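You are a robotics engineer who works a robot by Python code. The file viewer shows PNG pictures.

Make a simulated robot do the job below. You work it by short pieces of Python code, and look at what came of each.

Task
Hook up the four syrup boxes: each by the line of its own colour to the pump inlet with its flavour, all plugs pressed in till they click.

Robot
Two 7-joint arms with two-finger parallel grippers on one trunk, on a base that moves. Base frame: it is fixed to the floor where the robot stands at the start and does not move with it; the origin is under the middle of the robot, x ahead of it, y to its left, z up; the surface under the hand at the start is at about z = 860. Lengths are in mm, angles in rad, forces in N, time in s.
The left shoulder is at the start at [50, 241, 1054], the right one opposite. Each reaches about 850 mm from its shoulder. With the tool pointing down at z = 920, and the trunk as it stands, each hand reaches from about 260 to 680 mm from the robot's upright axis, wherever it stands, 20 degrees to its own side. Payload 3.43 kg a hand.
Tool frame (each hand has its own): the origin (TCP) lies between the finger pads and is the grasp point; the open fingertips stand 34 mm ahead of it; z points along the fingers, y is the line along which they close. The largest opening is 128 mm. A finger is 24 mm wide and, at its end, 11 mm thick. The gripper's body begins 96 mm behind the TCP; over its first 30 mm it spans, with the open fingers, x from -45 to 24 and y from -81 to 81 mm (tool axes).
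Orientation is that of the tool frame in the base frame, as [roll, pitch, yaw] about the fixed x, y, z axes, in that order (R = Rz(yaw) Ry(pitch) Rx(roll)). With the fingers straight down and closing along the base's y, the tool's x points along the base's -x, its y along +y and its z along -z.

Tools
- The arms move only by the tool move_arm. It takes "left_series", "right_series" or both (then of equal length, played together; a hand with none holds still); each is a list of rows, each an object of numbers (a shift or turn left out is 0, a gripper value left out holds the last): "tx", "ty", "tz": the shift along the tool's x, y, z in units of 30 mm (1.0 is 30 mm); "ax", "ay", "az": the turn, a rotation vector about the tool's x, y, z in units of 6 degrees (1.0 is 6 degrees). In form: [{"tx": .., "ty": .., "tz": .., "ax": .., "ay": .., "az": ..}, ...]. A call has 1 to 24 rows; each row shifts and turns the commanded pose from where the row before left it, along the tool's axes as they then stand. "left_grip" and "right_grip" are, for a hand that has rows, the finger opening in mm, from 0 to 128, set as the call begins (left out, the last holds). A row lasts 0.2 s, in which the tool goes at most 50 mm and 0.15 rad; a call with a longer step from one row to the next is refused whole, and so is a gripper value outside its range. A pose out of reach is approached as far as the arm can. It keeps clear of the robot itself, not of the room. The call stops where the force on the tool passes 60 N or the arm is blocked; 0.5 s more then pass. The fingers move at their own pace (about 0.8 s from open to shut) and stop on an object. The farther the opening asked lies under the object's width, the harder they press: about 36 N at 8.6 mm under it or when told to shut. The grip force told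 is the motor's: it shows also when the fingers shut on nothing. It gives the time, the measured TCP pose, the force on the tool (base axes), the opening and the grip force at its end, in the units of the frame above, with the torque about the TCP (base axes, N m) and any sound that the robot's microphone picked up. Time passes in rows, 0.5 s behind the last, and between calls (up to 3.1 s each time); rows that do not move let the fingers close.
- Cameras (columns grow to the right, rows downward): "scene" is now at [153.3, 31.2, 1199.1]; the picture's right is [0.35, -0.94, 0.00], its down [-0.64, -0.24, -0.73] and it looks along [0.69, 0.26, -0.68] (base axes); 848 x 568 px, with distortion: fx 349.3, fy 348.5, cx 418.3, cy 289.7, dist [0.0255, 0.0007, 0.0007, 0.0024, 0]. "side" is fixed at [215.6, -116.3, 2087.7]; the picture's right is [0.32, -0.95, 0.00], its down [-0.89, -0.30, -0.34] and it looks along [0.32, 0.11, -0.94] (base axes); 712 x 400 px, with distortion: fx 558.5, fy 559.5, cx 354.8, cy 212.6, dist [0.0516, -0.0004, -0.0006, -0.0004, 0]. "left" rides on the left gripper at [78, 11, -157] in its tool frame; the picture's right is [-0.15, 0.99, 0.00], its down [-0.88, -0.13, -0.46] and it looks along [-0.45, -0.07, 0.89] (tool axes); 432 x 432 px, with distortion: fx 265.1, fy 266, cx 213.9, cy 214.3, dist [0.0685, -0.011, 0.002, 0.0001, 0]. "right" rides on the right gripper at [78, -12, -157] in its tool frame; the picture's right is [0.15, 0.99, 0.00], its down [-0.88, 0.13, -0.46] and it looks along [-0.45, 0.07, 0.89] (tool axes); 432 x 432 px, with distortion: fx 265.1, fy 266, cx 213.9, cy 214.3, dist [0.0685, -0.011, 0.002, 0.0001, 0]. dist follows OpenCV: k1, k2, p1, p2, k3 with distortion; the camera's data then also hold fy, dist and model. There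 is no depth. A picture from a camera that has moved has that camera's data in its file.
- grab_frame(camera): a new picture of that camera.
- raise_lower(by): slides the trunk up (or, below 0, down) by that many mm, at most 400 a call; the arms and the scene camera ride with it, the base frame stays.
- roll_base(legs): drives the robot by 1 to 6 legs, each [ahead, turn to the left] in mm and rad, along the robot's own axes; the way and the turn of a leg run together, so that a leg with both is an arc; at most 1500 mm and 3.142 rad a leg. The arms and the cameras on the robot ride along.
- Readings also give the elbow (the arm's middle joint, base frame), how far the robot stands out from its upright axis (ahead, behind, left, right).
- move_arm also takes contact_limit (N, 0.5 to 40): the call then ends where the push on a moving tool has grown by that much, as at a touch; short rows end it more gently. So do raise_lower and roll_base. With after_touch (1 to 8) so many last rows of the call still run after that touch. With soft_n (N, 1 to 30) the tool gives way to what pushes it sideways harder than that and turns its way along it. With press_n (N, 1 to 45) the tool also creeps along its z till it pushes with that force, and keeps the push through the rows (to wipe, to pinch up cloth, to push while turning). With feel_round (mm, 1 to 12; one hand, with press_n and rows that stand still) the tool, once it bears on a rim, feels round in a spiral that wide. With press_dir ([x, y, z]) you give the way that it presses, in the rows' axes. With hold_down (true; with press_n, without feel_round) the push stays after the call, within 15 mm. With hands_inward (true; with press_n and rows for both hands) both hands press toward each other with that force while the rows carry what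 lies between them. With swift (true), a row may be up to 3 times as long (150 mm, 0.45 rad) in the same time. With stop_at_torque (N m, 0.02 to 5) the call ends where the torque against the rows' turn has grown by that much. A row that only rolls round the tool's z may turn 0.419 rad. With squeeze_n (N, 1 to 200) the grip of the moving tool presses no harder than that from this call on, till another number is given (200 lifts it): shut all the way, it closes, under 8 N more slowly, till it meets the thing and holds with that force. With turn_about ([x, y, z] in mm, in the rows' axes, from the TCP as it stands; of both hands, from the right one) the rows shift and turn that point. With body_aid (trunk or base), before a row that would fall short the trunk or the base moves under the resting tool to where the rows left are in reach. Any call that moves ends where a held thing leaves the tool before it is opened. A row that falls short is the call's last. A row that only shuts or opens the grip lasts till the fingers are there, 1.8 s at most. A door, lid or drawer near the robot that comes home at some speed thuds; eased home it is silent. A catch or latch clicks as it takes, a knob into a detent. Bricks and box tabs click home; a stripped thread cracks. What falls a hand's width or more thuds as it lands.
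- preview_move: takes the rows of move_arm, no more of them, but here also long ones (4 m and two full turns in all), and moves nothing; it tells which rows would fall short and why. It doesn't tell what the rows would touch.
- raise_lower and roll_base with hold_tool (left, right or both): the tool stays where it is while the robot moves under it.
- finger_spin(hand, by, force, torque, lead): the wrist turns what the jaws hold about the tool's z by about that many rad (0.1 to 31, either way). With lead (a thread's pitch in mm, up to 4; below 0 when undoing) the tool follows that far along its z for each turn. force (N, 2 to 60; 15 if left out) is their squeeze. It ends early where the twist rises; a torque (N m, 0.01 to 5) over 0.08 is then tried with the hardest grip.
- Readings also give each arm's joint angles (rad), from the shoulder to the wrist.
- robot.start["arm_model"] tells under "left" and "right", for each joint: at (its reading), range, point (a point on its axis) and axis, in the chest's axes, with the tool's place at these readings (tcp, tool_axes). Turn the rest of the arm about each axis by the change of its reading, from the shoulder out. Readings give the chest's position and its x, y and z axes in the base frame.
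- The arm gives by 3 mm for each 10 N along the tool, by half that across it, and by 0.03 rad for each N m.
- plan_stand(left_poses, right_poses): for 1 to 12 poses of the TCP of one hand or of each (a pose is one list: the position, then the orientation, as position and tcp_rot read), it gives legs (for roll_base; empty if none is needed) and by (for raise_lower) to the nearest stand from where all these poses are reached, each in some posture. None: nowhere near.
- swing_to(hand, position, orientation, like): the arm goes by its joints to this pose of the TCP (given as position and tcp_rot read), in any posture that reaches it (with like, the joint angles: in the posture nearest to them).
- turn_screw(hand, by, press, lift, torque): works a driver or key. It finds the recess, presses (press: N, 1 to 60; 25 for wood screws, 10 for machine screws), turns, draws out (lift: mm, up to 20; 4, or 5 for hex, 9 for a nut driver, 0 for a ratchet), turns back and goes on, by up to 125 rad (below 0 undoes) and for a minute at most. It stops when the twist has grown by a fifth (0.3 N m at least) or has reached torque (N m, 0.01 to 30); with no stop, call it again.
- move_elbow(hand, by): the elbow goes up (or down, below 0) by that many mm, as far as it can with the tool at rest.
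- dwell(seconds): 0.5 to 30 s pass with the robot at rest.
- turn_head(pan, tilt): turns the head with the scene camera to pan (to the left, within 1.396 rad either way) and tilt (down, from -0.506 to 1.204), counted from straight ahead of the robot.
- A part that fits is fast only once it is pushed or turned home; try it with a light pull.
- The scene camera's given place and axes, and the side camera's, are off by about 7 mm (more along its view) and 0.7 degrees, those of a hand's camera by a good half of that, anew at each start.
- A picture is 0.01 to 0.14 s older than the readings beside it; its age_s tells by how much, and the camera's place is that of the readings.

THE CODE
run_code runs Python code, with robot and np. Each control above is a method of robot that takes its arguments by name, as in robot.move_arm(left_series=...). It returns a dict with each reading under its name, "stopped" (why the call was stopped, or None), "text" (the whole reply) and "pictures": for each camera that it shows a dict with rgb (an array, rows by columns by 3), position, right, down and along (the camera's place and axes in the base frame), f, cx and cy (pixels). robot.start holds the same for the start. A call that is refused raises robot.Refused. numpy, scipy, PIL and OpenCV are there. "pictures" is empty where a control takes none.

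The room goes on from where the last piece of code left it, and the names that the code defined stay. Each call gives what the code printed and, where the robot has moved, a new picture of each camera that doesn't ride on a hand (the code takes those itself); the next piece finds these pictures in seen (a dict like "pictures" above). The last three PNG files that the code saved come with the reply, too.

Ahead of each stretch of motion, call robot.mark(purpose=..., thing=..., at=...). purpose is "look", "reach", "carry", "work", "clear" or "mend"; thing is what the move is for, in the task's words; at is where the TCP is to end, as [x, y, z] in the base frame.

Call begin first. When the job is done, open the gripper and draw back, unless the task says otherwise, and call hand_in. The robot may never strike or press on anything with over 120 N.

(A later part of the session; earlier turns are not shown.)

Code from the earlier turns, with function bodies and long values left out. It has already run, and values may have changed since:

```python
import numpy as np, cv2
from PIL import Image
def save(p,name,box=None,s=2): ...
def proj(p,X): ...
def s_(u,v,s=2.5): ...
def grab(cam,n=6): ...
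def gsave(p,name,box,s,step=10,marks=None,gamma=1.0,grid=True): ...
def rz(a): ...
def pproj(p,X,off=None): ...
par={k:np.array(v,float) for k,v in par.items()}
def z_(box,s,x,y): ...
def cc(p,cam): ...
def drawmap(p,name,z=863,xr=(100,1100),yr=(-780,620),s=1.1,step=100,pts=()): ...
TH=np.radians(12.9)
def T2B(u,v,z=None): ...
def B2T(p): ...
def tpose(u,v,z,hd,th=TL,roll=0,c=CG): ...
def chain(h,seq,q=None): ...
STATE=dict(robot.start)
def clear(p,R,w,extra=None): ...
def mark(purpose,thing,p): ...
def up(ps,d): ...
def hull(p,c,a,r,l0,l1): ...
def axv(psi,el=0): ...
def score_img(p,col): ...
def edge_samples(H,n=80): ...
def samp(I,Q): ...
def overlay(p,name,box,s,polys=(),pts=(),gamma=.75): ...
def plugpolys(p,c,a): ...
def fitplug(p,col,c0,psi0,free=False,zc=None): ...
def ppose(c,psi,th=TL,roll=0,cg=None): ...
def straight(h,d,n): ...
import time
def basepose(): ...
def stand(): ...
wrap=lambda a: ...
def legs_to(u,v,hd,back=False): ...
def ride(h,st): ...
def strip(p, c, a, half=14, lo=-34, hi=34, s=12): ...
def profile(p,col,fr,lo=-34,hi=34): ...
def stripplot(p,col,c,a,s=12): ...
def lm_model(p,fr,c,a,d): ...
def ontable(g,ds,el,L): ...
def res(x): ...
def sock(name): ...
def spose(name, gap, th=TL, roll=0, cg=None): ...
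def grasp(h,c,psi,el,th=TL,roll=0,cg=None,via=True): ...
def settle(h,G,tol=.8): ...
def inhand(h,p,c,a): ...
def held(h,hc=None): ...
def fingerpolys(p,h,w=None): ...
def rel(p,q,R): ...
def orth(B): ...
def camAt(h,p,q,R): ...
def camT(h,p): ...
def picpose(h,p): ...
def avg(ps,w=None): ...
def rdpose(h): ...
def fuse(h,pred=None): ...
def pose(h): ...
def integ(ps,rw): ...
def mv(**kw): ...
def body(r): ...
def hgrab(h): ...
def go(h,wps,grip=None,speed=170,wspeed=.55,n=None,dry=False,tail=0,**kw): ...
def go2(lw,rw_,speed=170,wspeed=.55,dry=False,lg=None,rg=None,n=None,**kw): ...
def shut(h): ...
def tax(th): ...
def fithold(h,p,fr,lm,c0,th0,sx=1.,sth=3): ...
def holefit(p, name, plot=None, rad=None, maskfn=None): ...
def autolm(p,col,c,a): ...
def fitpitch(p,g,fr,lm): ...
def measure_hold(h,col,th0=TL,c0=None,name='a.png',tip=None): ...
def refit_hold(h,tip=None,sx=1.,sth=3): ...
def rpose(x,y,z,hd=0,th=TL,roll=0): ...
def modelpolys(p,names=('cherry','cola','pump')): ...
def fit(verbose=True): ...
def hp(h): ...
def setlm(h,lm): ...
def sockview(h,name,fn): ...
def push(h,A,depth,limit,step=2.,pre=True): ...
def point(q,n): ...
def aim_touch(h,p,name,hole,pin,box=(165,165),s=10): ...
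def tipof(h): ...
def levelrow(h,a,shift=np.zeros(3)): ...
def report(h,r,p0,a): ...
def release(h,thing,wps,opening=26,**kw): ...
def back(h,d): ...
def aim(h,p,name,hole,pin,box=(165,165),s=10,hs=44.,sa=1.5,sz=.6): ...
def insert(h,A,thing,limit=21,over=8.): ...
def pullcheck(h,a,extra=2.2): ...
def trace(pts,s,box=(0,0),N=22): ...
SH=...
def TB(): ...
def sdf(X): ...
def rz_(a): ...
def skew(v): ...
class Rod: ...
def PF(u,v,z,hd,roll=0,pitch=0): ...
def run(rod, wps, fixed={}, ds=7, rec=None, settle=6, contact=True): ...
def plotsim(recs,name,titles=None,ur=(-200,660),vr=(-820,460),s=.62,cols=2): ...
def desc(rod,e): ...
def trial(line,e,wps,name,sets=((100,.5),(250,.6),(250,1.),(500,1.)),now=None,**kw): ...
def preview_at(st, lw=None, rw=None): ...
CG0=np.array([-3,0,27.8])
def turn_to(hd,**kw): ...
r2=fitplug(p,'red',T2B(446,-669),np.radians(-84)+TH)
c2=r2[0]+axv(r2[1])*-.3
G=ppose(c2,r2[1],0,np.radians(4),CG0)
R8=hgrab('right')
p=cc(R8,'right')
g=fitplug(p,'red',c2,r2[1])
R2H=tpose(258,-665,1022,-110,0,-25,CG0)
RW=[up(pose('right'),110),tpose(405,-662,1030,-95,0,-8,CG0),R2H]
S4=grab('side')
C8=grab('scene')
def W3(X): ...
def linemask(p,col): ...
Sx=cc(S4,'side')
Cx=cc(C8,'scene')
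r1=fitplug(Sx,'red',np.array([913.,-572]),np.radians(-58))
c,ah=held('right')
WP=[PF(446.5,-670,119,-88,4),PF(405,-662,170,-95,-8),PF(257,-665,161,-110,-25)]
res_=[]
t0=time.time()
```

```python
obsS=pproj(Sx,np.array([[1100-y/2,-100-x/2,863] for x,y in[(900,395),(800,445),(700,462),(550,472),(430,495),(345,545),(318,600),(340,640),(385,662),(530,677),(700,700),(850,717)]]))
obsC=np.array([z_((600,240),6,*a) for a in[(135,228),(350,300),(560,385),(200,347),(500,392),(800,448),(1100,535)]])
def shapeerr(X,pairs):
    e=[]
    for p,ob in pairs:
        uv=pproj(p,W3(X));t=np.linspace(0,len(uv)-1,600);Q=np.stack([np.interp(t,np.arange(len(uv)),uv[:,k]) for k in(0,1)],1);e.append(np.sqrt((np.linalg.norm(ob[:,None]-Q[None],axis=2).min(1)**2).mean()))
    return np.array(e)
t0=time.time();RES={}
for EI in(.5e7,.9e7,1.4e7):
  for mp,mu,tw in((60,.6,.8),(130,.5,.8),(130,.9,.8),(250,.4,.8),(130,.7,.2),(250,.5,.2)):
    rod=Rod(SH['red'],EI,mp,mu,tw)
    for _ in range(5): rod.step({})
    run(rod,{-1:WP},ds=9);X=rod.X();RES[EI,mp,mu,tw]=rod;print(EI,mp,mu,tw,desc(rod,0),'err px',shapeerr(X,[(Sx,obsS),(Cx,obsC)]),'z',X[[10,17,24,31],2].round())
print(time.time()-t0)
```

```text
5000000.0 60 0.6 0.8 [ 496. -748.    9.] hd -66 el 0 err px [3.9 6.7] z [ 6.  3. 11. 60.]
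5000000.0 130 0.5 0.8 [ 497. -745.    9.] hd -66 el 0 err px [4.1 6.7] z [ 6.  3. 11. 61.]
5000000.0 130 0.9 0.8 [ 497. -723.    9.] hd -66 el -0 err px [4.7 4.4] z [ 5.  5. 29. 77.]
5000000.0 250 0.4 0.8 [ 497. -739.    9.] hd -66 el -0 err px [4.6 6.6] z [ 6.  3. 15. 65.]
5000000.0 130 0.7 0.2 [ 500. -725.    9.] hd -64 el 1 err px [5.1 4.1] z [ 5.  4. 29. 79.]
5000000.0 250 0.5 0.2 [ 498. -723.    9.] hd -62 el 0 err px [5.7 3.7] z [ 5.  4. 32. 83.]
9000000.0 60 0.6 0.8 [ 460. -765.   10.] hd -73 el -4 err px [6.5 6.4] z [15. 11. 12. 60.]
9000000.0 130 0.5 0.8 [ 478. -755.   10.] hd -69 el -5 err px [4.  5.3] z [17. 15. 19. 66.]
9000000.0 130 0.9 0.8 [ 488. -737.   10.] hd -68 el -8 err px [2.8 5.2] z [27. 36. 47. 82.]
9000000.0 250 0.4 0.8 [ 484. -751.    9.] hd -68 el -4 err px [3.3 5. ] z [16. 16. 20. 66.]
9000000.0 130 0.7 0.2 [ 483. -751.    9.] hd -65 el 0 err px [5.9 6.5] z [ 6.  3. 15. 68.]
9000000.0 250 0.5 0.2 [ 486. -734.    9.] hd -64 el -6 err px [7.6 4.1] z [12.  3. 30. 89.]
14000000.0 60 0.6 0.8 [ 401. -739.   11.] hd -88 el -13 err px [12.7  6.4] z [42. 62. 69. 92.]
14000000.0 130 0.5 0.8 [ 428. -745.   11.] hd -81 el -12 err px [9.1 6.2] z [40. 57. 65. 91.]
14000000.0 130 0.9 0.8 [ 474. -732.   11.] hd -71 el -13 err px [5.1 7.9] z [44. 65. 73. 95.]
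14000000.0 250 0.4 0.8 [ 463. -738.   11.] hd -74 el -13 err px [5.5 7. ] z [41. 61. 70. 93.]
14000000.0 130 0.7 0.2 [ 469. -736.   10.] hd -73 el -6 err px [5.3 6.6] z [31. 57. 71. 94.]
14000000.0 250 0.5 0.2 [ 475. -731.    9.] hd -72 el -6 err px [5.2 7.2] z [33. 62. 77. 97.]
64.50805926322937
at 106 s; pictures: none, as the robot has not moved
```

```python
R1G=ppose(r1[0],r1[1],np.radians(15));RH=pose('right');print(clear(*R1G,30))
for st_ in((-218,-528,-40),(-218,-528,-44),(-225,-540,-42),(-314,-473,-28),(-265,-500,-30)):
    preview_at(st_,lw=[up(R1G,200),R1G] if st_[0]>-250 else None,rw=[RH])
    chain('left',[('r1',st_,93,R1G)],np.array(STATE['left_joint angles']))
def simlegs(legs):
    u,v,h=stand();h=np.radians(h);out=[]
    for L,a in legs:
        for k in range(20):
            u+=L/20*np.cos(h+a/40);v+=L/20*np.sin(h+a/40);h+=a/20
            if k%5==4: out.append((u,v,np.degrees(h)))
    return out
legs=[[-90,np.radians(-8)],[0,np.radians(-42)],[112,np.radians(-14)]]
T_=simlegs(legs);print(np.array(T_))
chain('right',[('hold',st_,93,RH) for st_ in T_],np.array(STATE['right_joint angles']));print(ride('left',T_[-1]),B2T(ride('left',T_[-1])))
```

```text
{'table': np.float64(0.49149260938793304), 'lime': 531.5671536985876, 'lemon': 616.953985026623, 'cherry': 164.09835385566657, 'cola': 4.334254400023809, 'pump': 291.96263718739505, 'heads': 291.2303129313715}
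(-218, -528, -40) every row is in reach
r1           err   0.0 q [ 1.61  0.47 -1.79  0.7   1.84 -1.22 -0.36] tcp [ 682.6  284.  -249.6] reach 586 elb [335.4 363.6   6.3]
(-218, -528, -44) right hand would fall short: row 19, 20 (row 19: the arm would meet the robot's body; short by 24.0 mm and 0.052 rad; no clear posture reaches the last pose from here; it does with the tool turned by [0.122, 0.209, 0.105] rad about the base axes; with body_aid the robot looks for a place from which the rows are in reach)
r1           err   0.0 q [ 1.64  0.63 -1.82  0.87  1.82 -1.2  -0.29] tcp [ 661.1  330.9 -249.6] reach 570 elb [312.4 406.9  12. ]
(-225, -540, -42) right hand would fall short: row 18, 19, 20 (row 18: the arm would meet the robot's body; short by 4.0 mm and 0.0 rad; no clear posture reaches the last pose from here; it does with the tool turned by [0.122, 0.192, 0.105] rad about the base axes; with body_aid the robot looks for a place from which the rows are in reach)
r1           err   0.0 q [ 1.62  0.57 -1.8   0.79  1.84 -1.21 -0.35] tcp [ 669.5  321.2 -249.6] reach 578 elb [320.6 393.3   9.4]
(-314, -473, -28) every row is in reach
r1           err 154.9 q [ 1.5  -0.06 -1.73  0.05  1.98 -1.26 -0.69] tcp [ 837.3  132.4 -249.6] reach 747 elb [357.5 203.8 -23.4]
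(-265, -500, -30) every row is in reach
r1           err  78.3 q [ 1.55  0.13 -1.78  0.38  1.93 -1.21 -0.52] tcp [ 776.3  160.4 -249.6] reach 683 elb [359.9 261.   -9.2]
[[-251.6 -447.5   20.3]
 [-272.8 -454.9   18.3]
 [-294.3 -461.6   16.3]
 [-316.  -467.6   14.3]
 [-316.  -467.6    3.8]
 [-316.  -467.6   -6.7]
 [-316.  -467.6  -17.2]
 [-316.  -467.6  -27.7]
 [-291.6 -481.3  -31.2]
 [-268.1 -496.5  -34.7]
 [-245.6 -513.2  -38.2]
 [-224.1 -531.1  -41.7]]
hold         err   0.0 q [ 2.16  1.31 -1.77  2.25 -1.67  1.78  0.01] tcp [ 394.  -370.9  -99.6] reach 298 elb [ 134.4 -535.8   51. ]
hold         err   0.0 q [ 2.12  1.2  -1.78  2.15 -1.69  1.72 -0.02] tcp [ 429.2 -356.5  -99.6] reach 326 elb [ 162.7 -523.5   63.9]
hold         err   0.0 q [ 2.08  1.1  -1.79  2.04 -1.7   1.67 -0.05] tcp [ 463.9 -340.9  -99.6] reach 355 elb [ 190.1 -508.4   74. ]
hold         err   0.0 q [ 2.05  0.99 -1.79  1.92 -1.7   1.62 -0.09] tcp [ 498.  -324.1  -99.6] reach 384 elb [ 216.3 -490.5   81.7]
hold         err   0.0 q [ 1.99  0.71 -1.76  1.73 -1.68  1.54 -0.16] tcp [ 548.7 -227.9  -99.6] reach 426 elb [ 278.2 -428.4   96.8]
hold         err   0.0 q [ 1.94  0.43 -1.73  1.52 -1.66  1.48 -0.26] tcp [ 581.1 -124.1  -99.6] reach 470 elb [ 321.4 -353.7  100.9]
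hold         err   0.0 q [ 1.9   0.16 -1.69  1.28 -1.64  1.43 -0.39] tcp [593.9 -16.2 -99.6] reach 513 elb [ 343.3 -270.8   97.7]
hold         err   0.0 q [ 1.87 -0.13 -1.65  1.   -1.62  1.39 -0.55] tcp [586.9  92.4 -99.6] reach 554 elb [ 341.7 -182.6   89.1]
hold         err   0.0 q [ 1.89 -0.17 -1.64  1.06 -1.62  1.4  -0.5 ] tcp [552.2 127.2 -99.6] reach 546 elb [ 337.3 -168.4   93.1]
hold         err   0.0 q [ 1.91 -0.22 -1.62  1.12 -1.61  1.4  -0.46] tcp [515.5 159.8 -99.6] reach 539 elb [ 331.5 -152.8   96.9]
hold         err   0.0 q [ 1.92 -0.28 -1.6   1.16 -1.61  1.41 -0.41] tcp [476.8 190.1 -99.6] reach 532 elb [ 324.4 -135.9  100.5]
hold         err   0.0 q [ 1.94 -0.34 -1.57  1.2  -1.6   1.41 -0.37] tcp [436.3 218.  -99.6] reach 527 elb [ 315.6 -118.1  104. ]
[ 778.7 -305.5 1155.4] [ 418.5 -471.6 1155.4]
at 106 s; pictures: scene, side
```

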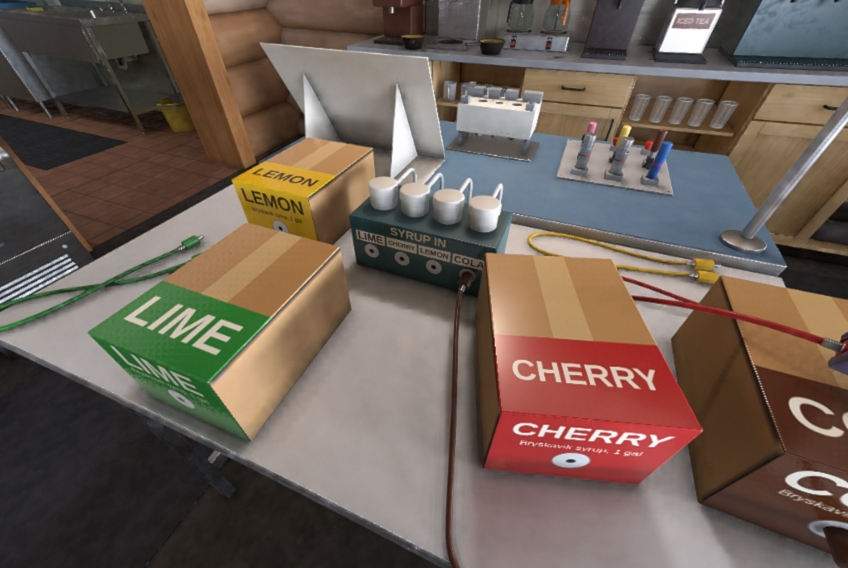

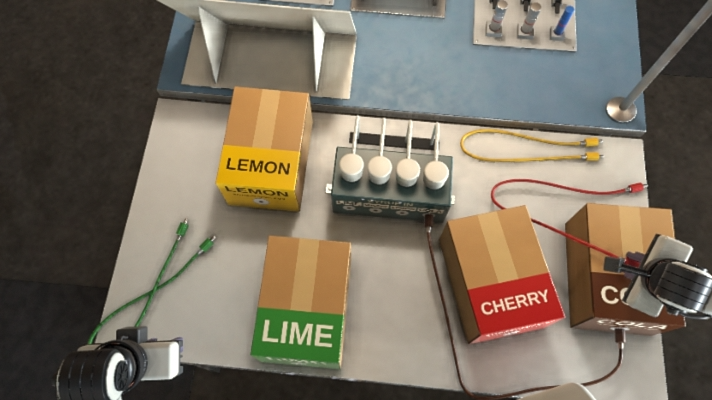

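```python
legs=[[-88,float(np.radians(-8))],[0,float(np.radians(-43))],[116,float(np.radians(-10.5))]]
T_=simlegs(legs);print(np.array(T_[-1]))
mark('reach','red line plug (far)',ride('left',T_[-1]))
r=body(robot.roll_base(legs=legs,hold_tool='right'));print(r['text']);print(stand(),B2T(pose('right')[0]),pose('right')[0]-RH[0])
S5=grab('side');r1=fitplug(cc(S5,'side'),'red',*r1)
```

```text
[-218.  -531.6  -39.2]
time: 116.9
left_position: [775.8, -273.3, 1157.4]
left_tcp_rot: [-3.14, 0.26, 2.422]
left_ft_force: [-0.8, 0.3, -0.5]
left_wrist_torque: [0.0, 0.0, -0.02]
left_gripper_width: 30.4
left_gripper_force: 0.0
left_joint angles: [2.311, 1.26, -1.716, 1.468, 1.759, -1.89, -0.016]
left_elbow: [524.7, -89.4, 1217.2]
right_position: [651.6, -523.7, 1044.6]
right_tcp_rot: [2.703, -0.007, 1.443]
right_ft_force: [0.1, -0.3, 0.1]
right_wrist_torque: [-0.06, 0.02, 0.0]
right_gripper_width: 17.6
right_gripper_force: 36.5
right_joint angles: [1.979, -0.267, -1.604, 1.297, -1.569, 1.396, -0.304]
right_elbow: [398.0, -768.2, 1257.4]
trunk travel left (down, up): [-314.0, 87.0]
robot x, y, heading: [174.7, -505.6, -0.454]
stands out: [473.0, 280.0, 586.0, 303.0]
chest position: [172.9, -504.5, 1142.2]
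chest axes: [[0.8985, -0.4391, -0.0002], [0.4391, 0.8985, -0.0001], [0.0002, 0.0, 1.0]]
head pan, tilt: [0.002, 0.749]
[-214.9 -531.8  -38.9] [ 245.9 -656.4 1044.8] [-1.2  1.6 -1.3]
red c [ 912.1 -588.   869.1] T [ 485.5 -776.8  869.1] hd -73.1 r,L 9.3 27.5
at 117 s; pictures: scene, side
```

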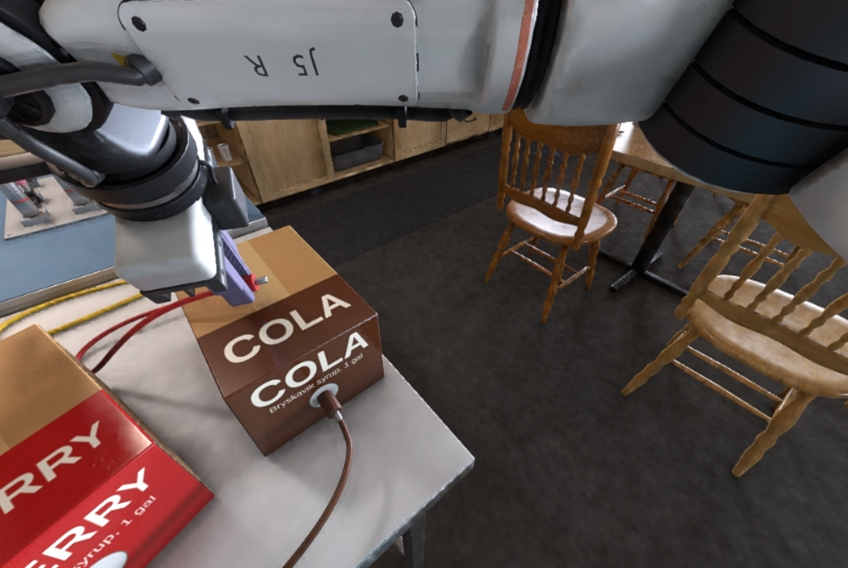

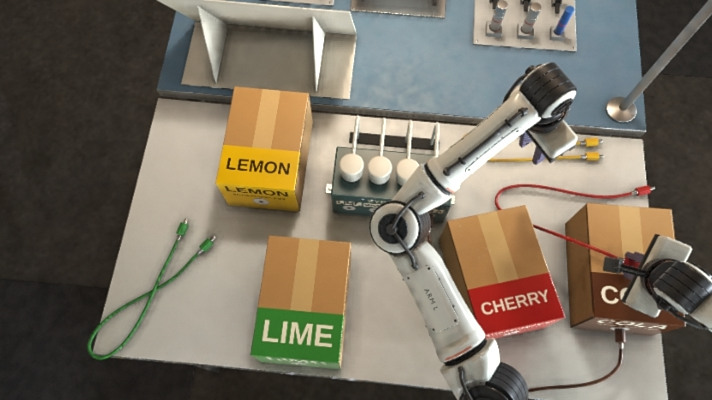

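```python
R1G=ppose(r1[0]+[0,0,1],r1[1],np.radians(19),np.radians(3));print(clear(*R1G,30))
LW=[tpose(470,-640,1050,-68,np.radians(17),2),up(R1G,48)]
go('left',LW,dry=True)
mark('reach','red line plug (far)',LW[-1][0]);go('left',LW)
L16=hgrab('left');p=cc(L16,'left');save(L16,'a.png',s=2.5)
r1=fitplug(p,'red',*r1);overlay(p,'b.png',(120,100,300,250),7,plugpolys(p,r1[0],axv(r1[1]))+fingerpolys(p,'left'))
im,fr,lm=autolm(p,'red',r1[0],axv(r1[1]));Image.fromarray(im).save('c.png');fitpitch(p,r1,fr,lm)
```

```text
{'table': np.float64(-0.8054365915943436), 'lime': 533.3957048414815, 'lemon': 619.1274334908451, 'cherry': 163.71765946354967, 'cola': 2.890455870294261, 'pump': 291.93674065989694, 'heads': 293.75619699608933}
rows 16 clear {'table': 47, 'cola': 43}
every row is in reach
rows 16 clear {'table': 47, 'cola': 43}
stopped None | t 120.5 left [ 906.6 -576.8  943.8] T [ 482.6 -764.7  943.8] rot [-3.087, 0.329, 2.11] F [-0.1, 0.2, -0.1] w 30.4 0.0 elb [629.8, -330.4, 1163.5]
  err [-0.6 -0.2 -0.5] [0.1 0.  0.1]
red c [ 910.9 -587.2  869.1] T [ 484.5 -775.7  869.1] hd -73.8 r,L 9.3 27.5
model [-24.8 -10.9  -7.5  18.8  25.5] found [-27.5 -11.9   nan  17.4   nan]
ds,pitch -1.6 1.6 [ 1.6 -2.5  0.9]
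at 120 s; pictures: scene, side, a.png, b.png, c.png
```

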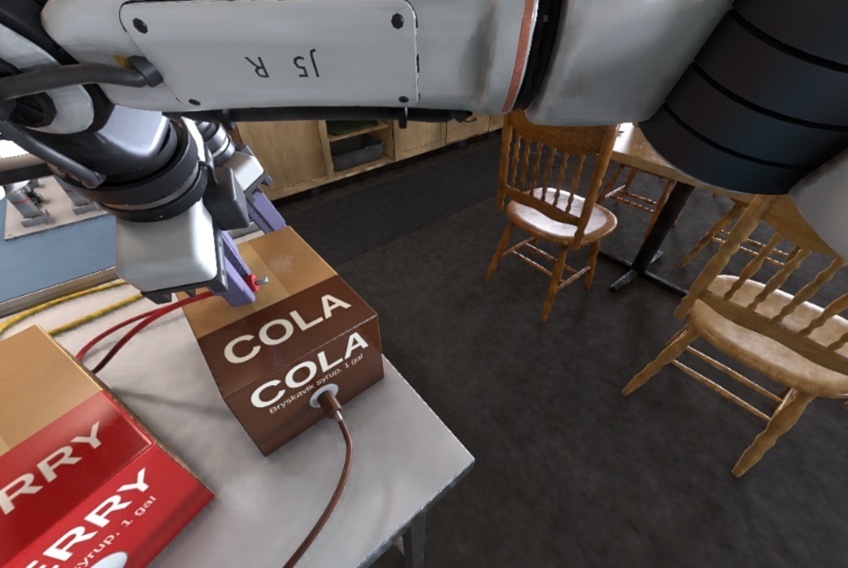

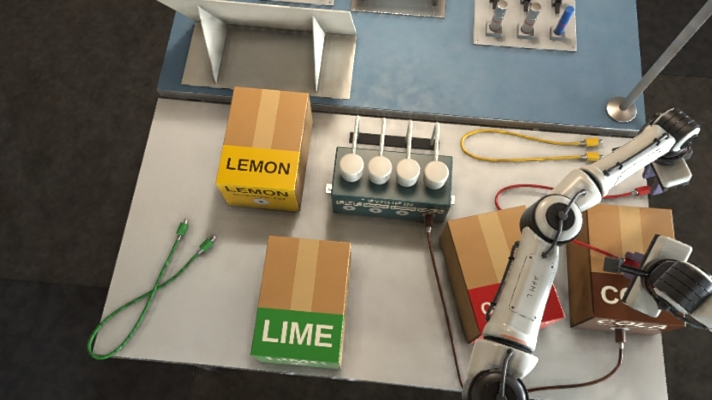

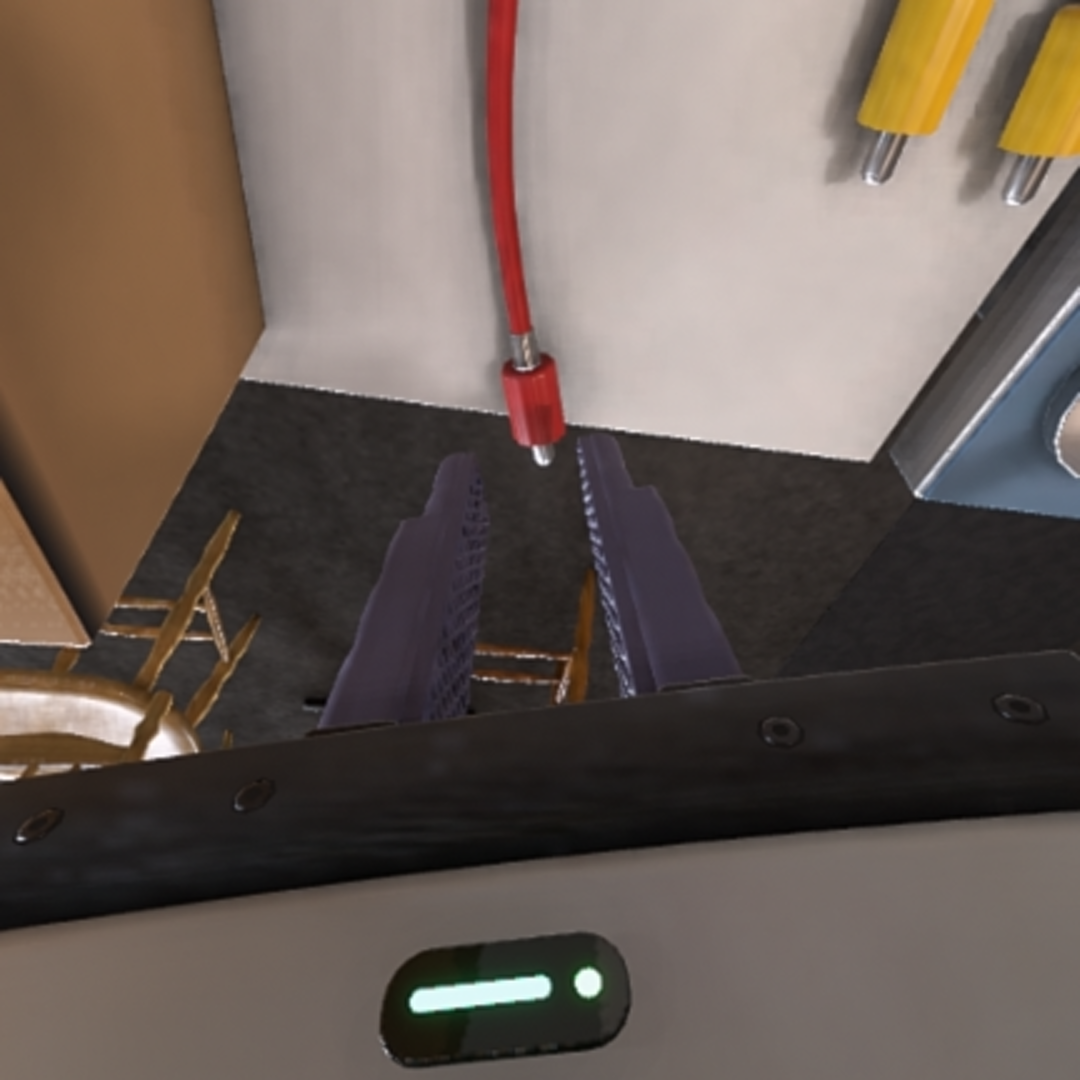

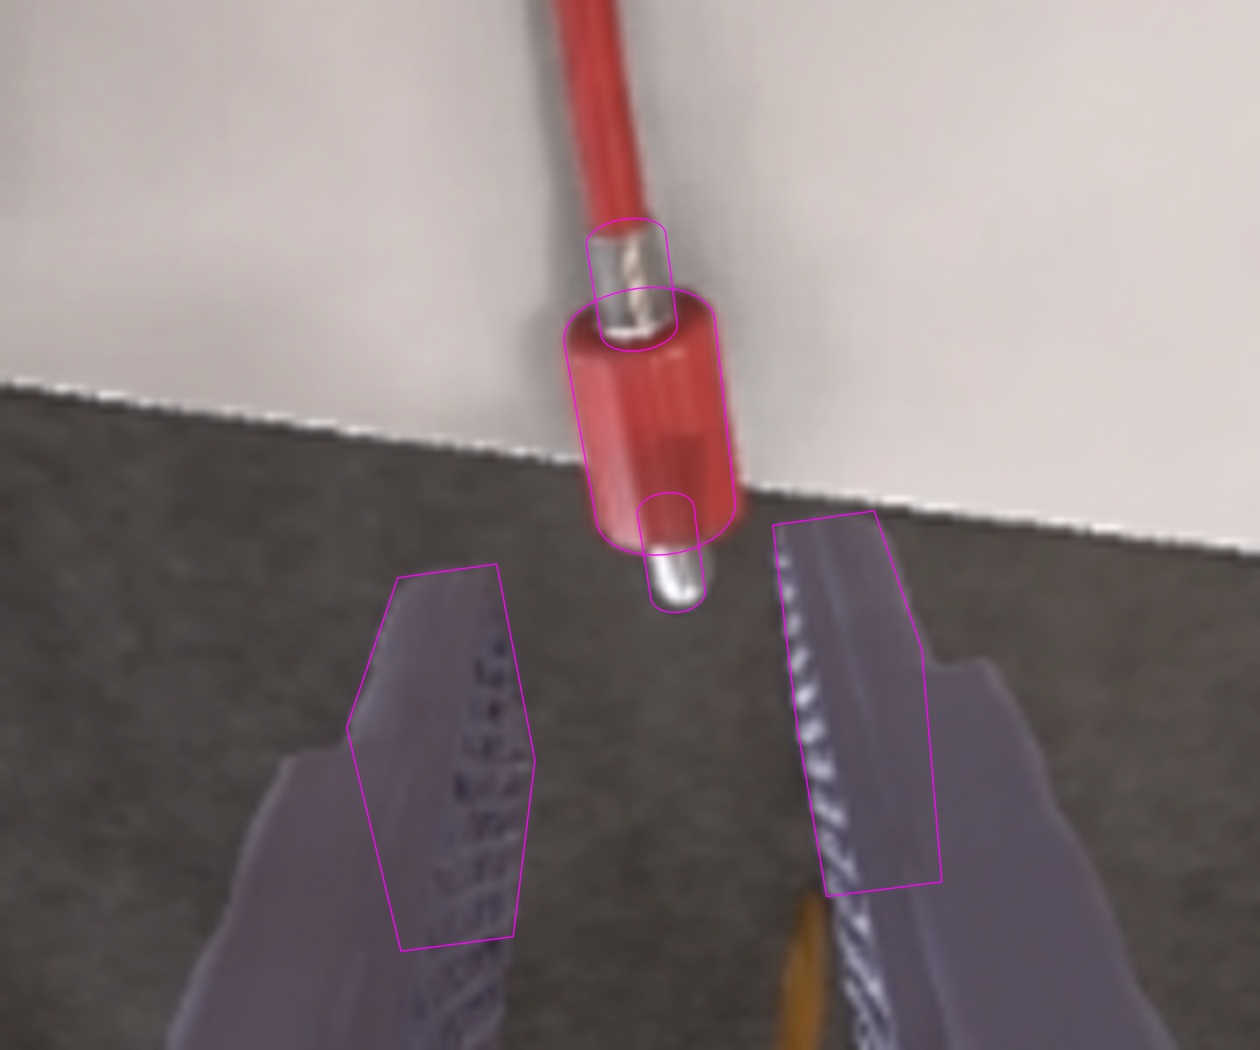

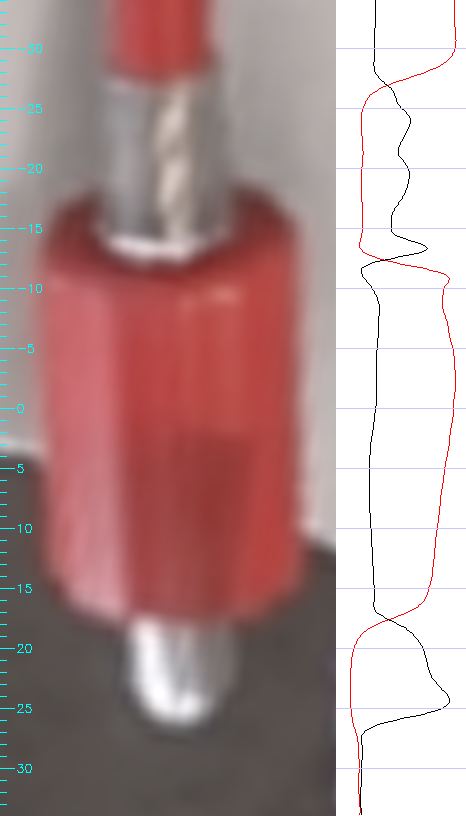

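```python
c1,psi1,el1=fitpitch(p,r1,fr,np.array([-27,-12.4,-9.5,17.5,25.8]));psi1+=np.radians(.7)
print(pproj(p,np.array([point(par,('cola',1,-1,1)),point(par,('cola',1,-1,0))])),s_(88,645),s_(266,328))
for th,ro,dy in((17,3,0),(15,3,0),(15,3,-4),(13,2,-4),(17,3,-6)):
    G=ppose(c1,psi1+np.radians(dy),np.radians(th),np.radians(ro),np.array([-3,0,29.9]));print(th,ro,dy,{k:round(v,1) for k,v in clear(*G,30).items() if v<30},end=' ');chain('left',[('',tuple(stand()),89.4,G)],np.array(STATE['left_joint angles']))
```

```text
ds,pitch -1.5 2.4 [-0.1 -0.6  0.1  1.5 -1. ]
[[ 34.3 258.6]
 [105.7 130.6]] (34.9, 257.7) (106.1, 130.9)
17 3 0 {'table': np.float64(0.2), 'cola': 2.7}              err   0.0 q [ 1.58  0.43 -1.71  0.65  1.85 -1.24 -0.41] tcp [ 687.3  258.1 -244.9] reach 591 elb [340.3 351.6   0.1]
15 3 0 {'table': np.float64(0.6), 'cola': 3.9}              err   0.0 q [ 1.58  0.37 -1.71  0.55  1.85 -1.29 -0.44] tcp [ 688.2  257.5 -244.5] reach 598 elb [346.1 335.1   0. ]
15 3 -4 {'table': np.float64(0.6), 'cola': 6.6}              err   0.0 q [ 1.57  0.34 -1.7   0.48  1.86 -1.32 -0.55] tcp [ 688.7  258.1 -244.5] reach 602 elb [348.6 326.7  -2. ]
13 2 -4 {'table': np.float64(1.6), 'cola': 5.6}              err   0.0 q [ 1.58  0.29 -1.71  0.42  1.85 -1.34 -0.57] tcp [ 689.2  257.1 -244.1] reach 605 elb [352.5 311.8  -1.3]
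17 3 -6 {'table': np.float64(0.2), 'cola': 7.2}              err   0.0 q [ 1.57  0.39 -1.68  0.55  1.87 -1.28 -0.57] tcp [ 688.2  258.9 -244.9] reach 598 elb [344.3 340.5  -2.9]
at 120 s; pictures: none, as the robot has not moved
```

```python
G=ppose(c1,psi1+np.radians(-3),np.radians(16),np.radians(3),np.array([-3,0,29.8]));print(clear(*G,30))
mark('reach','red line plug (far)',G[0])
go('left',[up(G,28),up(G,14)],speed=90)
go('left',[G],speed=25,contact_limit=6)
L17=hgrab('left');p=cc(L17,'left');g=fitplug(p,'red',c1,psi1);print('in tool',inhand('left',p,g[0],axv(g[1])))
overlay(p,'a.png',(160,130,280,250),9,plugpolys(p,c1,axv(psi1,el1))+fingerpolys(p,'left'))
```

```text
{'table': np.float64(0.2993130904296777), 'lime': 539.375339984846, 'lemon': 625.7548593373823, 'cherry': 171.52033062915152, 'cola': 5.3574940826966895, 'pump': 299.9583279511395, 'heads': 300.1297105490007}
rows 4 clear {'table': 14, 'cola': 14}
stopped None | t 121.6 left [ 907.2 -575.5  911.5] T [ 483.5 -763.4  911.5] rot [-3.086, 0.277, 2.055] F [-0.2, -0.2, 1.0] w 30.4 0.0 elb [629.1, -359.6, 1145.8]
  err [ 0.7 -0.1  0.1] [0.  0.1 0.1]
rows 5 clear {'table': 0, 'cola': 5}
stopped None | t 122.9 left [ 906.  -575.7  897.4] T [ 482.3 -763.4  897.4] rot [-3.086, 0.277, 2.055] F [0.2, 0.5, 0.4] w 30.4 0.0 elb [629.9, -361.9, 1139.7]
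  err [-0.5 -0.3 -0. ] [0.  0.1 0. ]
red c [ 910.8 -586.3  869.1] T [ 484.6 -774.9  869.1] hd -74.4 r,L 9.3 27.5
in tool (array([-3.4,  1. , 30.4]), array([-1. ,  0. ,  0.3]))
at 123 s; pictures: scene, side, a.png
```

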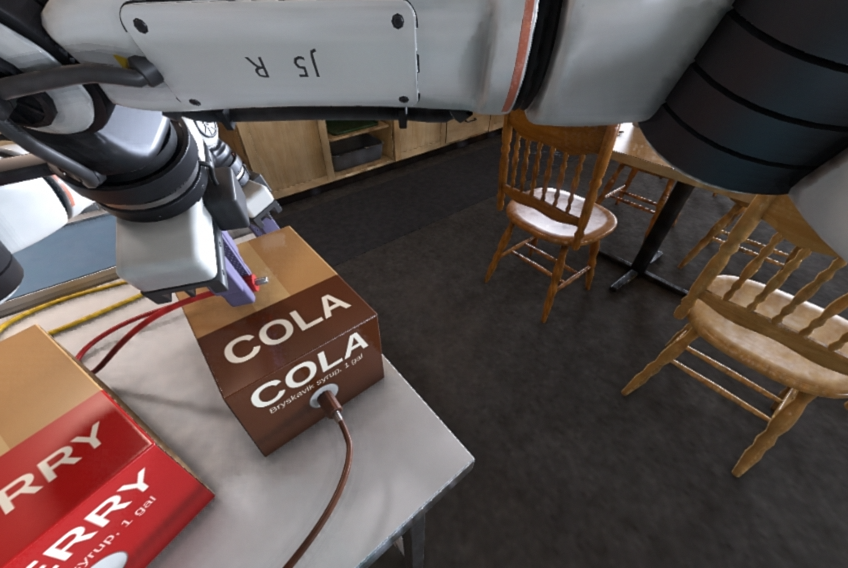

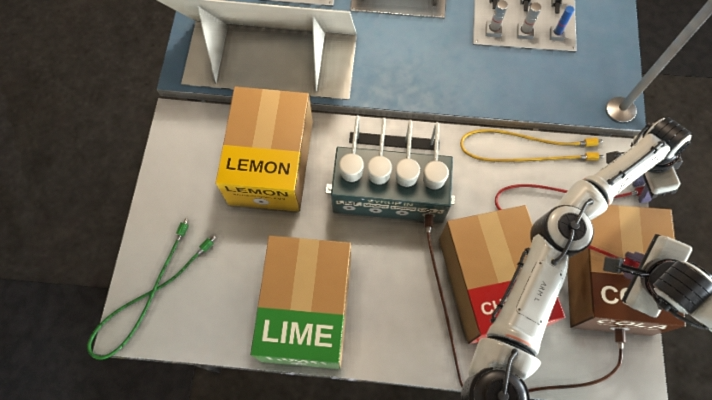

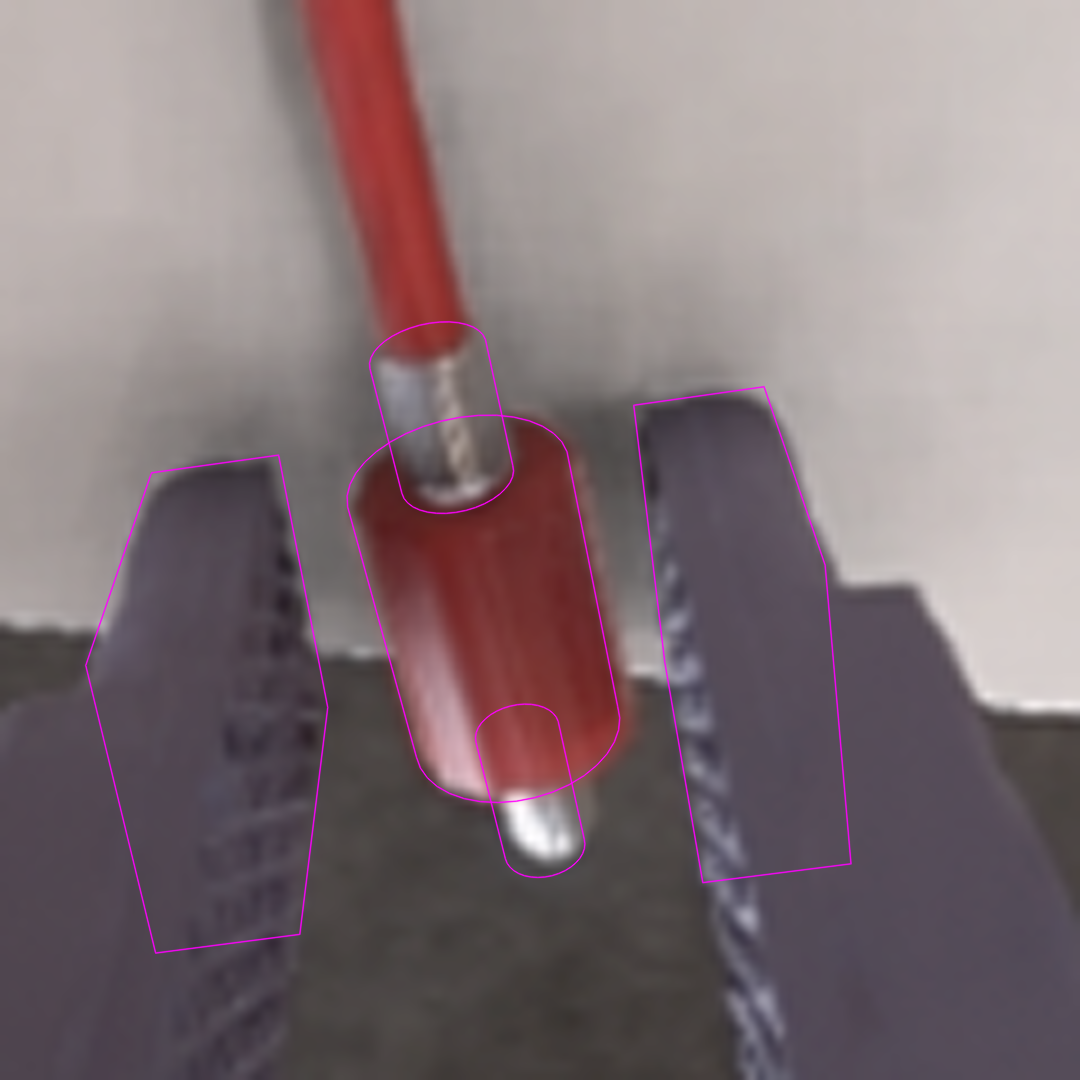

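```python
shut('left');measure_hold('left','red',np.radians(14),np.array([-3.4,0,30.2]))
def hpose(h,u,v,z,hd,roll=0,pitch=0):
    k=hp(h);return tpose(u,v,z,hd,k['th']+np.radians(pitch),roll,k['cg'])
def hr(h,x,y,z,hd,roll=0,pitch=0):
    b,hh=basepose();k=hp(h);return ppose(np.r_[b+rz(hh)[:2,:2]@np.array([x,y]),z],hh+np.radians(hd),k['th']+np.radians(pitch),np.radians(roll),k['cg'])
LW=[hpose('left',478,-762,1000,-75,2,3),hpose('left',465,-720,1140,-70,0,6),hr('left',600,320,1165,-10,0,4)]
RW=[hpose('right',255,-680,1095,-105,-20),hpose('right',235,-730,1160,-85,-10,8),hr('right',480,20,1165,-12,0,12)]
go2(LW,RW,dry=True)
s8=(-215,-532,10)
LP=spose(1,21,**hp('left'));RP=spose('cherry',21,**hp('right'))
preview_at(s8,lw=[up(LP,150),LP,spose(1,-8,**hp('left'))],rw=[up(RP,150),RP]);print(clear(*spose('cherry',0,**hp('right')),28),clear(*spose(1,0,**hp('left')),28))
```

```text
stopped None | t 123.6 left [ 905.8 -575.8  897.3] T [ 482.1 -763.5  897.3] rot [-3.086, 0.277, 2.055] F [0.4, 1.0, 0.3] w 17.5 36.4 elb [627.8, -358.8, 1134.0]
  > left_mean force: [0.4, 0.06, 0.15]
  > right_mean force: [0.47, 0.03, -0.52]
model [-26.7 -11.5  -7.4  21.2  27.9] found [-28.6 -11.9   nan  20.8   nan]
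left hold [-3.  30.2] tilt 11.8 [ 1.5 -2.   0.6]
rows 15 clear {'table': 5, 'cola': 6}
rows 15 clear {'cola': 22}
hand gap 90
right hand would fall short: row 5, 6 (row 5: the arm would meet the robot's body; short by 17.0 mm and 0.07 rad; another posture of the arm reaches the last pose; with body_aid the robot looks for a place from which the rows are in reach)
(-215, -532, 10) every row is in reach
{'table': np.float64(37.06293003384212), 'lime': 264.2213001004545, 'lemon': 459.4949506125699, 'cherry': 0.9069574682139409, 'cola': 69.8864302437141, 'pump': 255.29333115116424, 'heads': 272.3208811401484} {'table': np.float64(36.993312655504496), 'lime': 53.74107147749273, 'lemon': 105.5668272429199, 'cherry': 81.08003119778908, 'cola': 358.48181324716586, 'pump': 6.990466486661763, 'heads': 25.4399644052058}
at 124 s; pictures: scene, side, a.png
```

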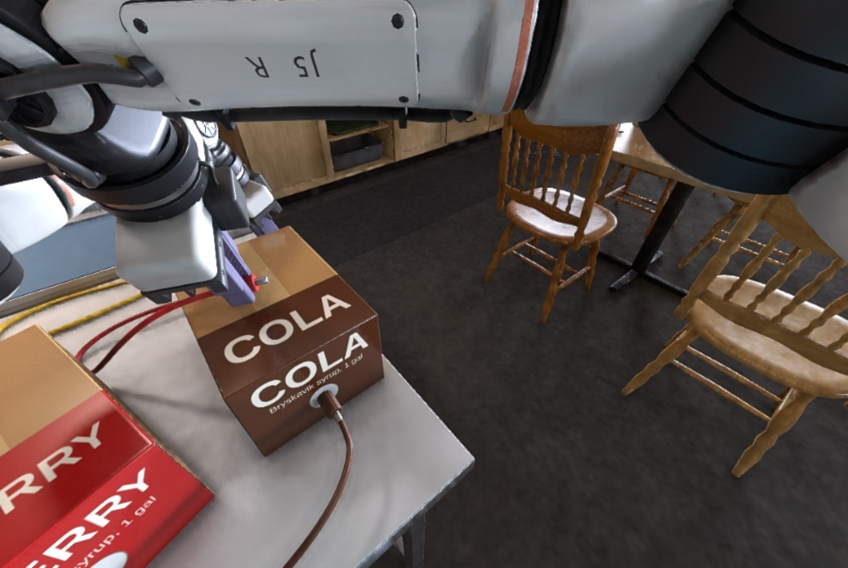

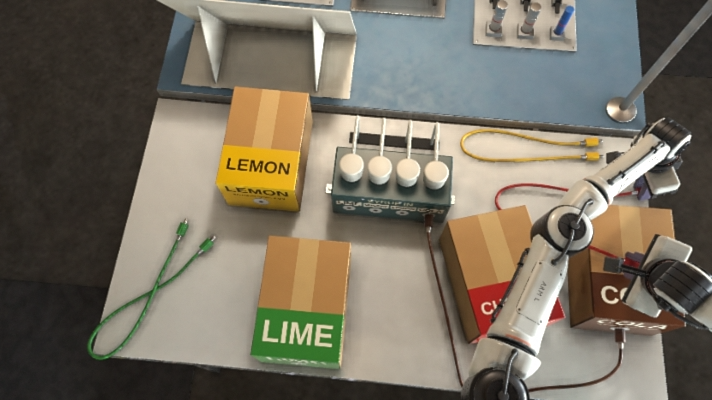

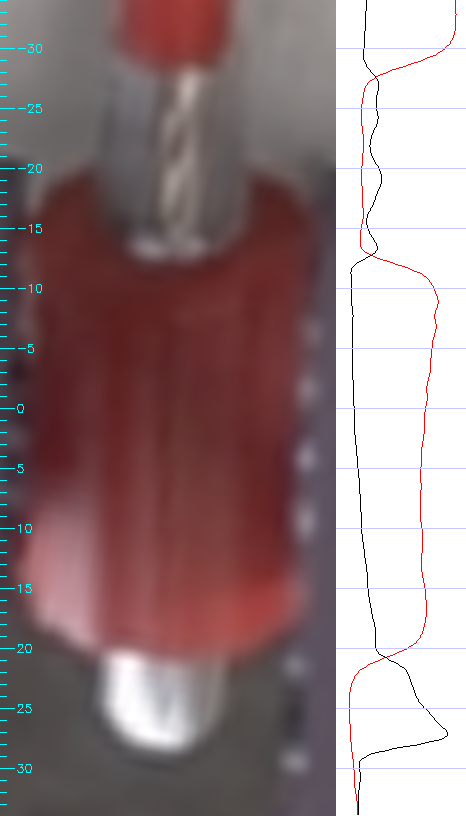

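```python
setlm('left',[-28.2,-12.3,np.nan,20.9,28.2])
LW=[hpose('left',478,-762,1000,-75,2,3),hpose('left',465,-720,1140,-70,0,6),hr('left',600,320,1165,-10,0,4)]
RW=[hpose('right',265,-715,1075,-100,-22),hpose('right',250,-770,1150,-80,-14,6),hr('right',500,10,1165,-12,0,12)]
go2(LW,RW,dry=True,speed=140)
```

```text
left hold [-3.1 30.2] tilt 12.1 [ 0.5 -0.5  0.1  0. ]
rows 17 clear {'table': 4, 'cola': 5}
rows 17 clear {'cola': 19}
hand gap 92
every row is in reach
at 124 s; pictures: scene, side
```

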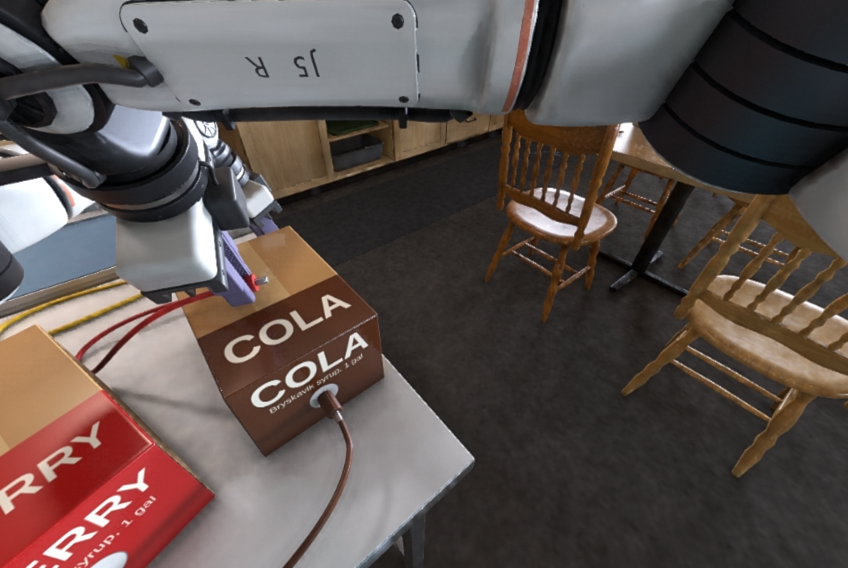

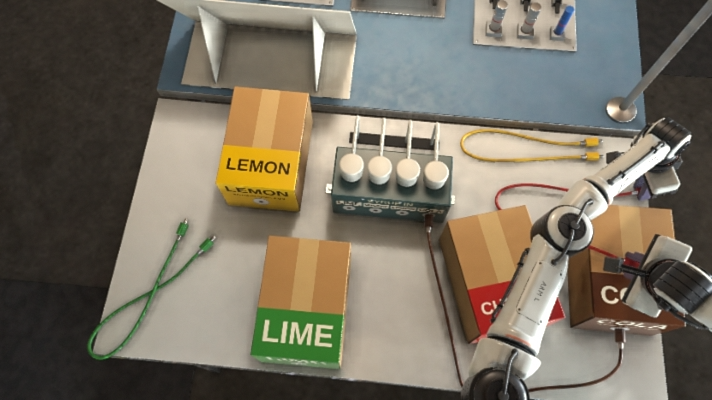

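```python
mark('carry','red line',LW[-1][0])
go2(LW,RW,speed=140)
```

```text
rows 17 clear {'table': 4, 'cola': 5}
rows 17 clear {'cola': 19}
hand gap 92
stopped None | t 127.4 left [ 844.8 -473.9 1193.2] T [ 445.3 -650.6 1193.2] rot [3.141, 0.282, 2.512] F [1.5, 0.0, 0.0] w 17.5 35.4 elb [589.9, -249.6, 1290.8]
stopped None | t 127.4 right [ 622.7 -710.5 1192.4] T [ 176.1 -831.6 1192.4] rot [-3.141, 0.188, 2.476] F [0.2, -0.1, -0.5] w 17.6 35.9 elb [348.6, -832.9, 1321.9]
  err [-0.4  0.6  0. ] [0.6 0.4 0.7]
at 127 s; pictures: scene, side
```

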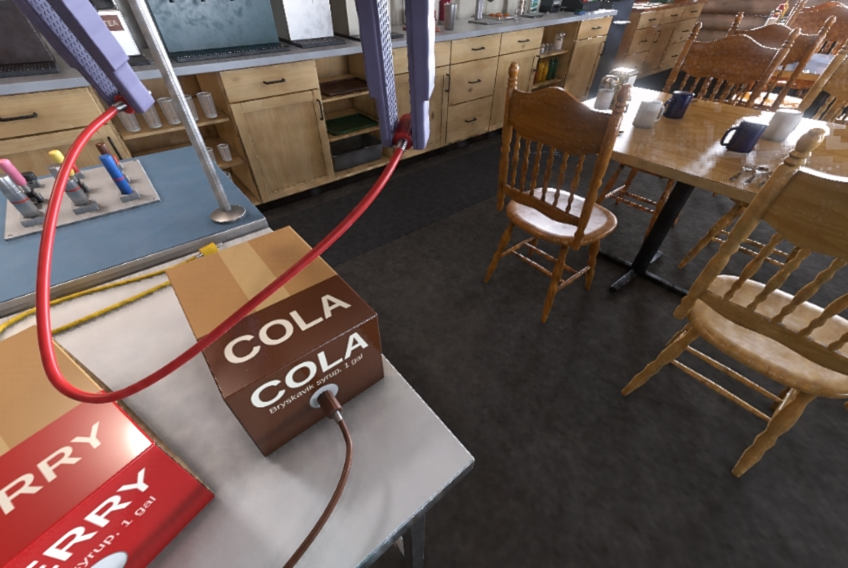

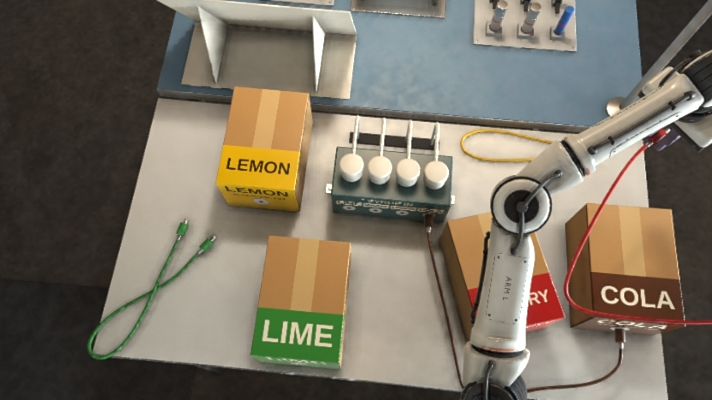

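```python
C9=grab('scene');S6=grab('side');Cx=cc(C9,'scene');Sx=cc(S6,'side')
oC=np.array([(100,122),(62,175),(44,270),(45,345),(62,385),(95,398),(140,386),(200,346),(280,283),(350,222),(390,170)],float)
oS=np.array([(640,152),(610,195),(580,245),(567,285),(575,305),(600,315),(660,321),(710,323)],float)
def frameT(h):
    c,a=held(h);y=pose(h)[1][:,1];Rt=rz_(-TH);return B2T(c)-[0,0,par['z0'][0]],Rt@np.stack([a,y,np.cross(a,y)],1)
for EI in(.6e7,.9e7,1.4e7,2e7):
    rod=Rod(SH['red'],EI,150);rod.x0[2]+=300;run(rod,{0:[frameT('left')],-1:[frameT('right')]},contact=False,ds=25,settle=20);print(EI,shapeerr(rod.X(),[(Sx,oS),(Cx,oC)]),rod.X()[24])
overlay(Cx,'a.png',(85,70,165,140),14,plugpolys(Cx,*held('left')));overlay(Cx,'b.png',(365,95,445,165),14,plugpolys(Cx,*held('right')))
mark('carry','red line',ride('left',(-215,-532,10)))
turn_to(10)
```

```text
6000000.0 [ 3.  31.1] [ 190.2 -549.4  148.7]
9000000.0 [ 2.4 12.1] [ 178.6 -533.   176.3]
14000000.0 [2.6 9.5] [ 170.3 -521.5  202.6]
20000000.0 [ 2.5 20. ] [ 166.2 -515.9  219.5]
turn None [-218.4 -532.7    9. ]
at 134 s; pictures: scene, side, a.png, b.png
```

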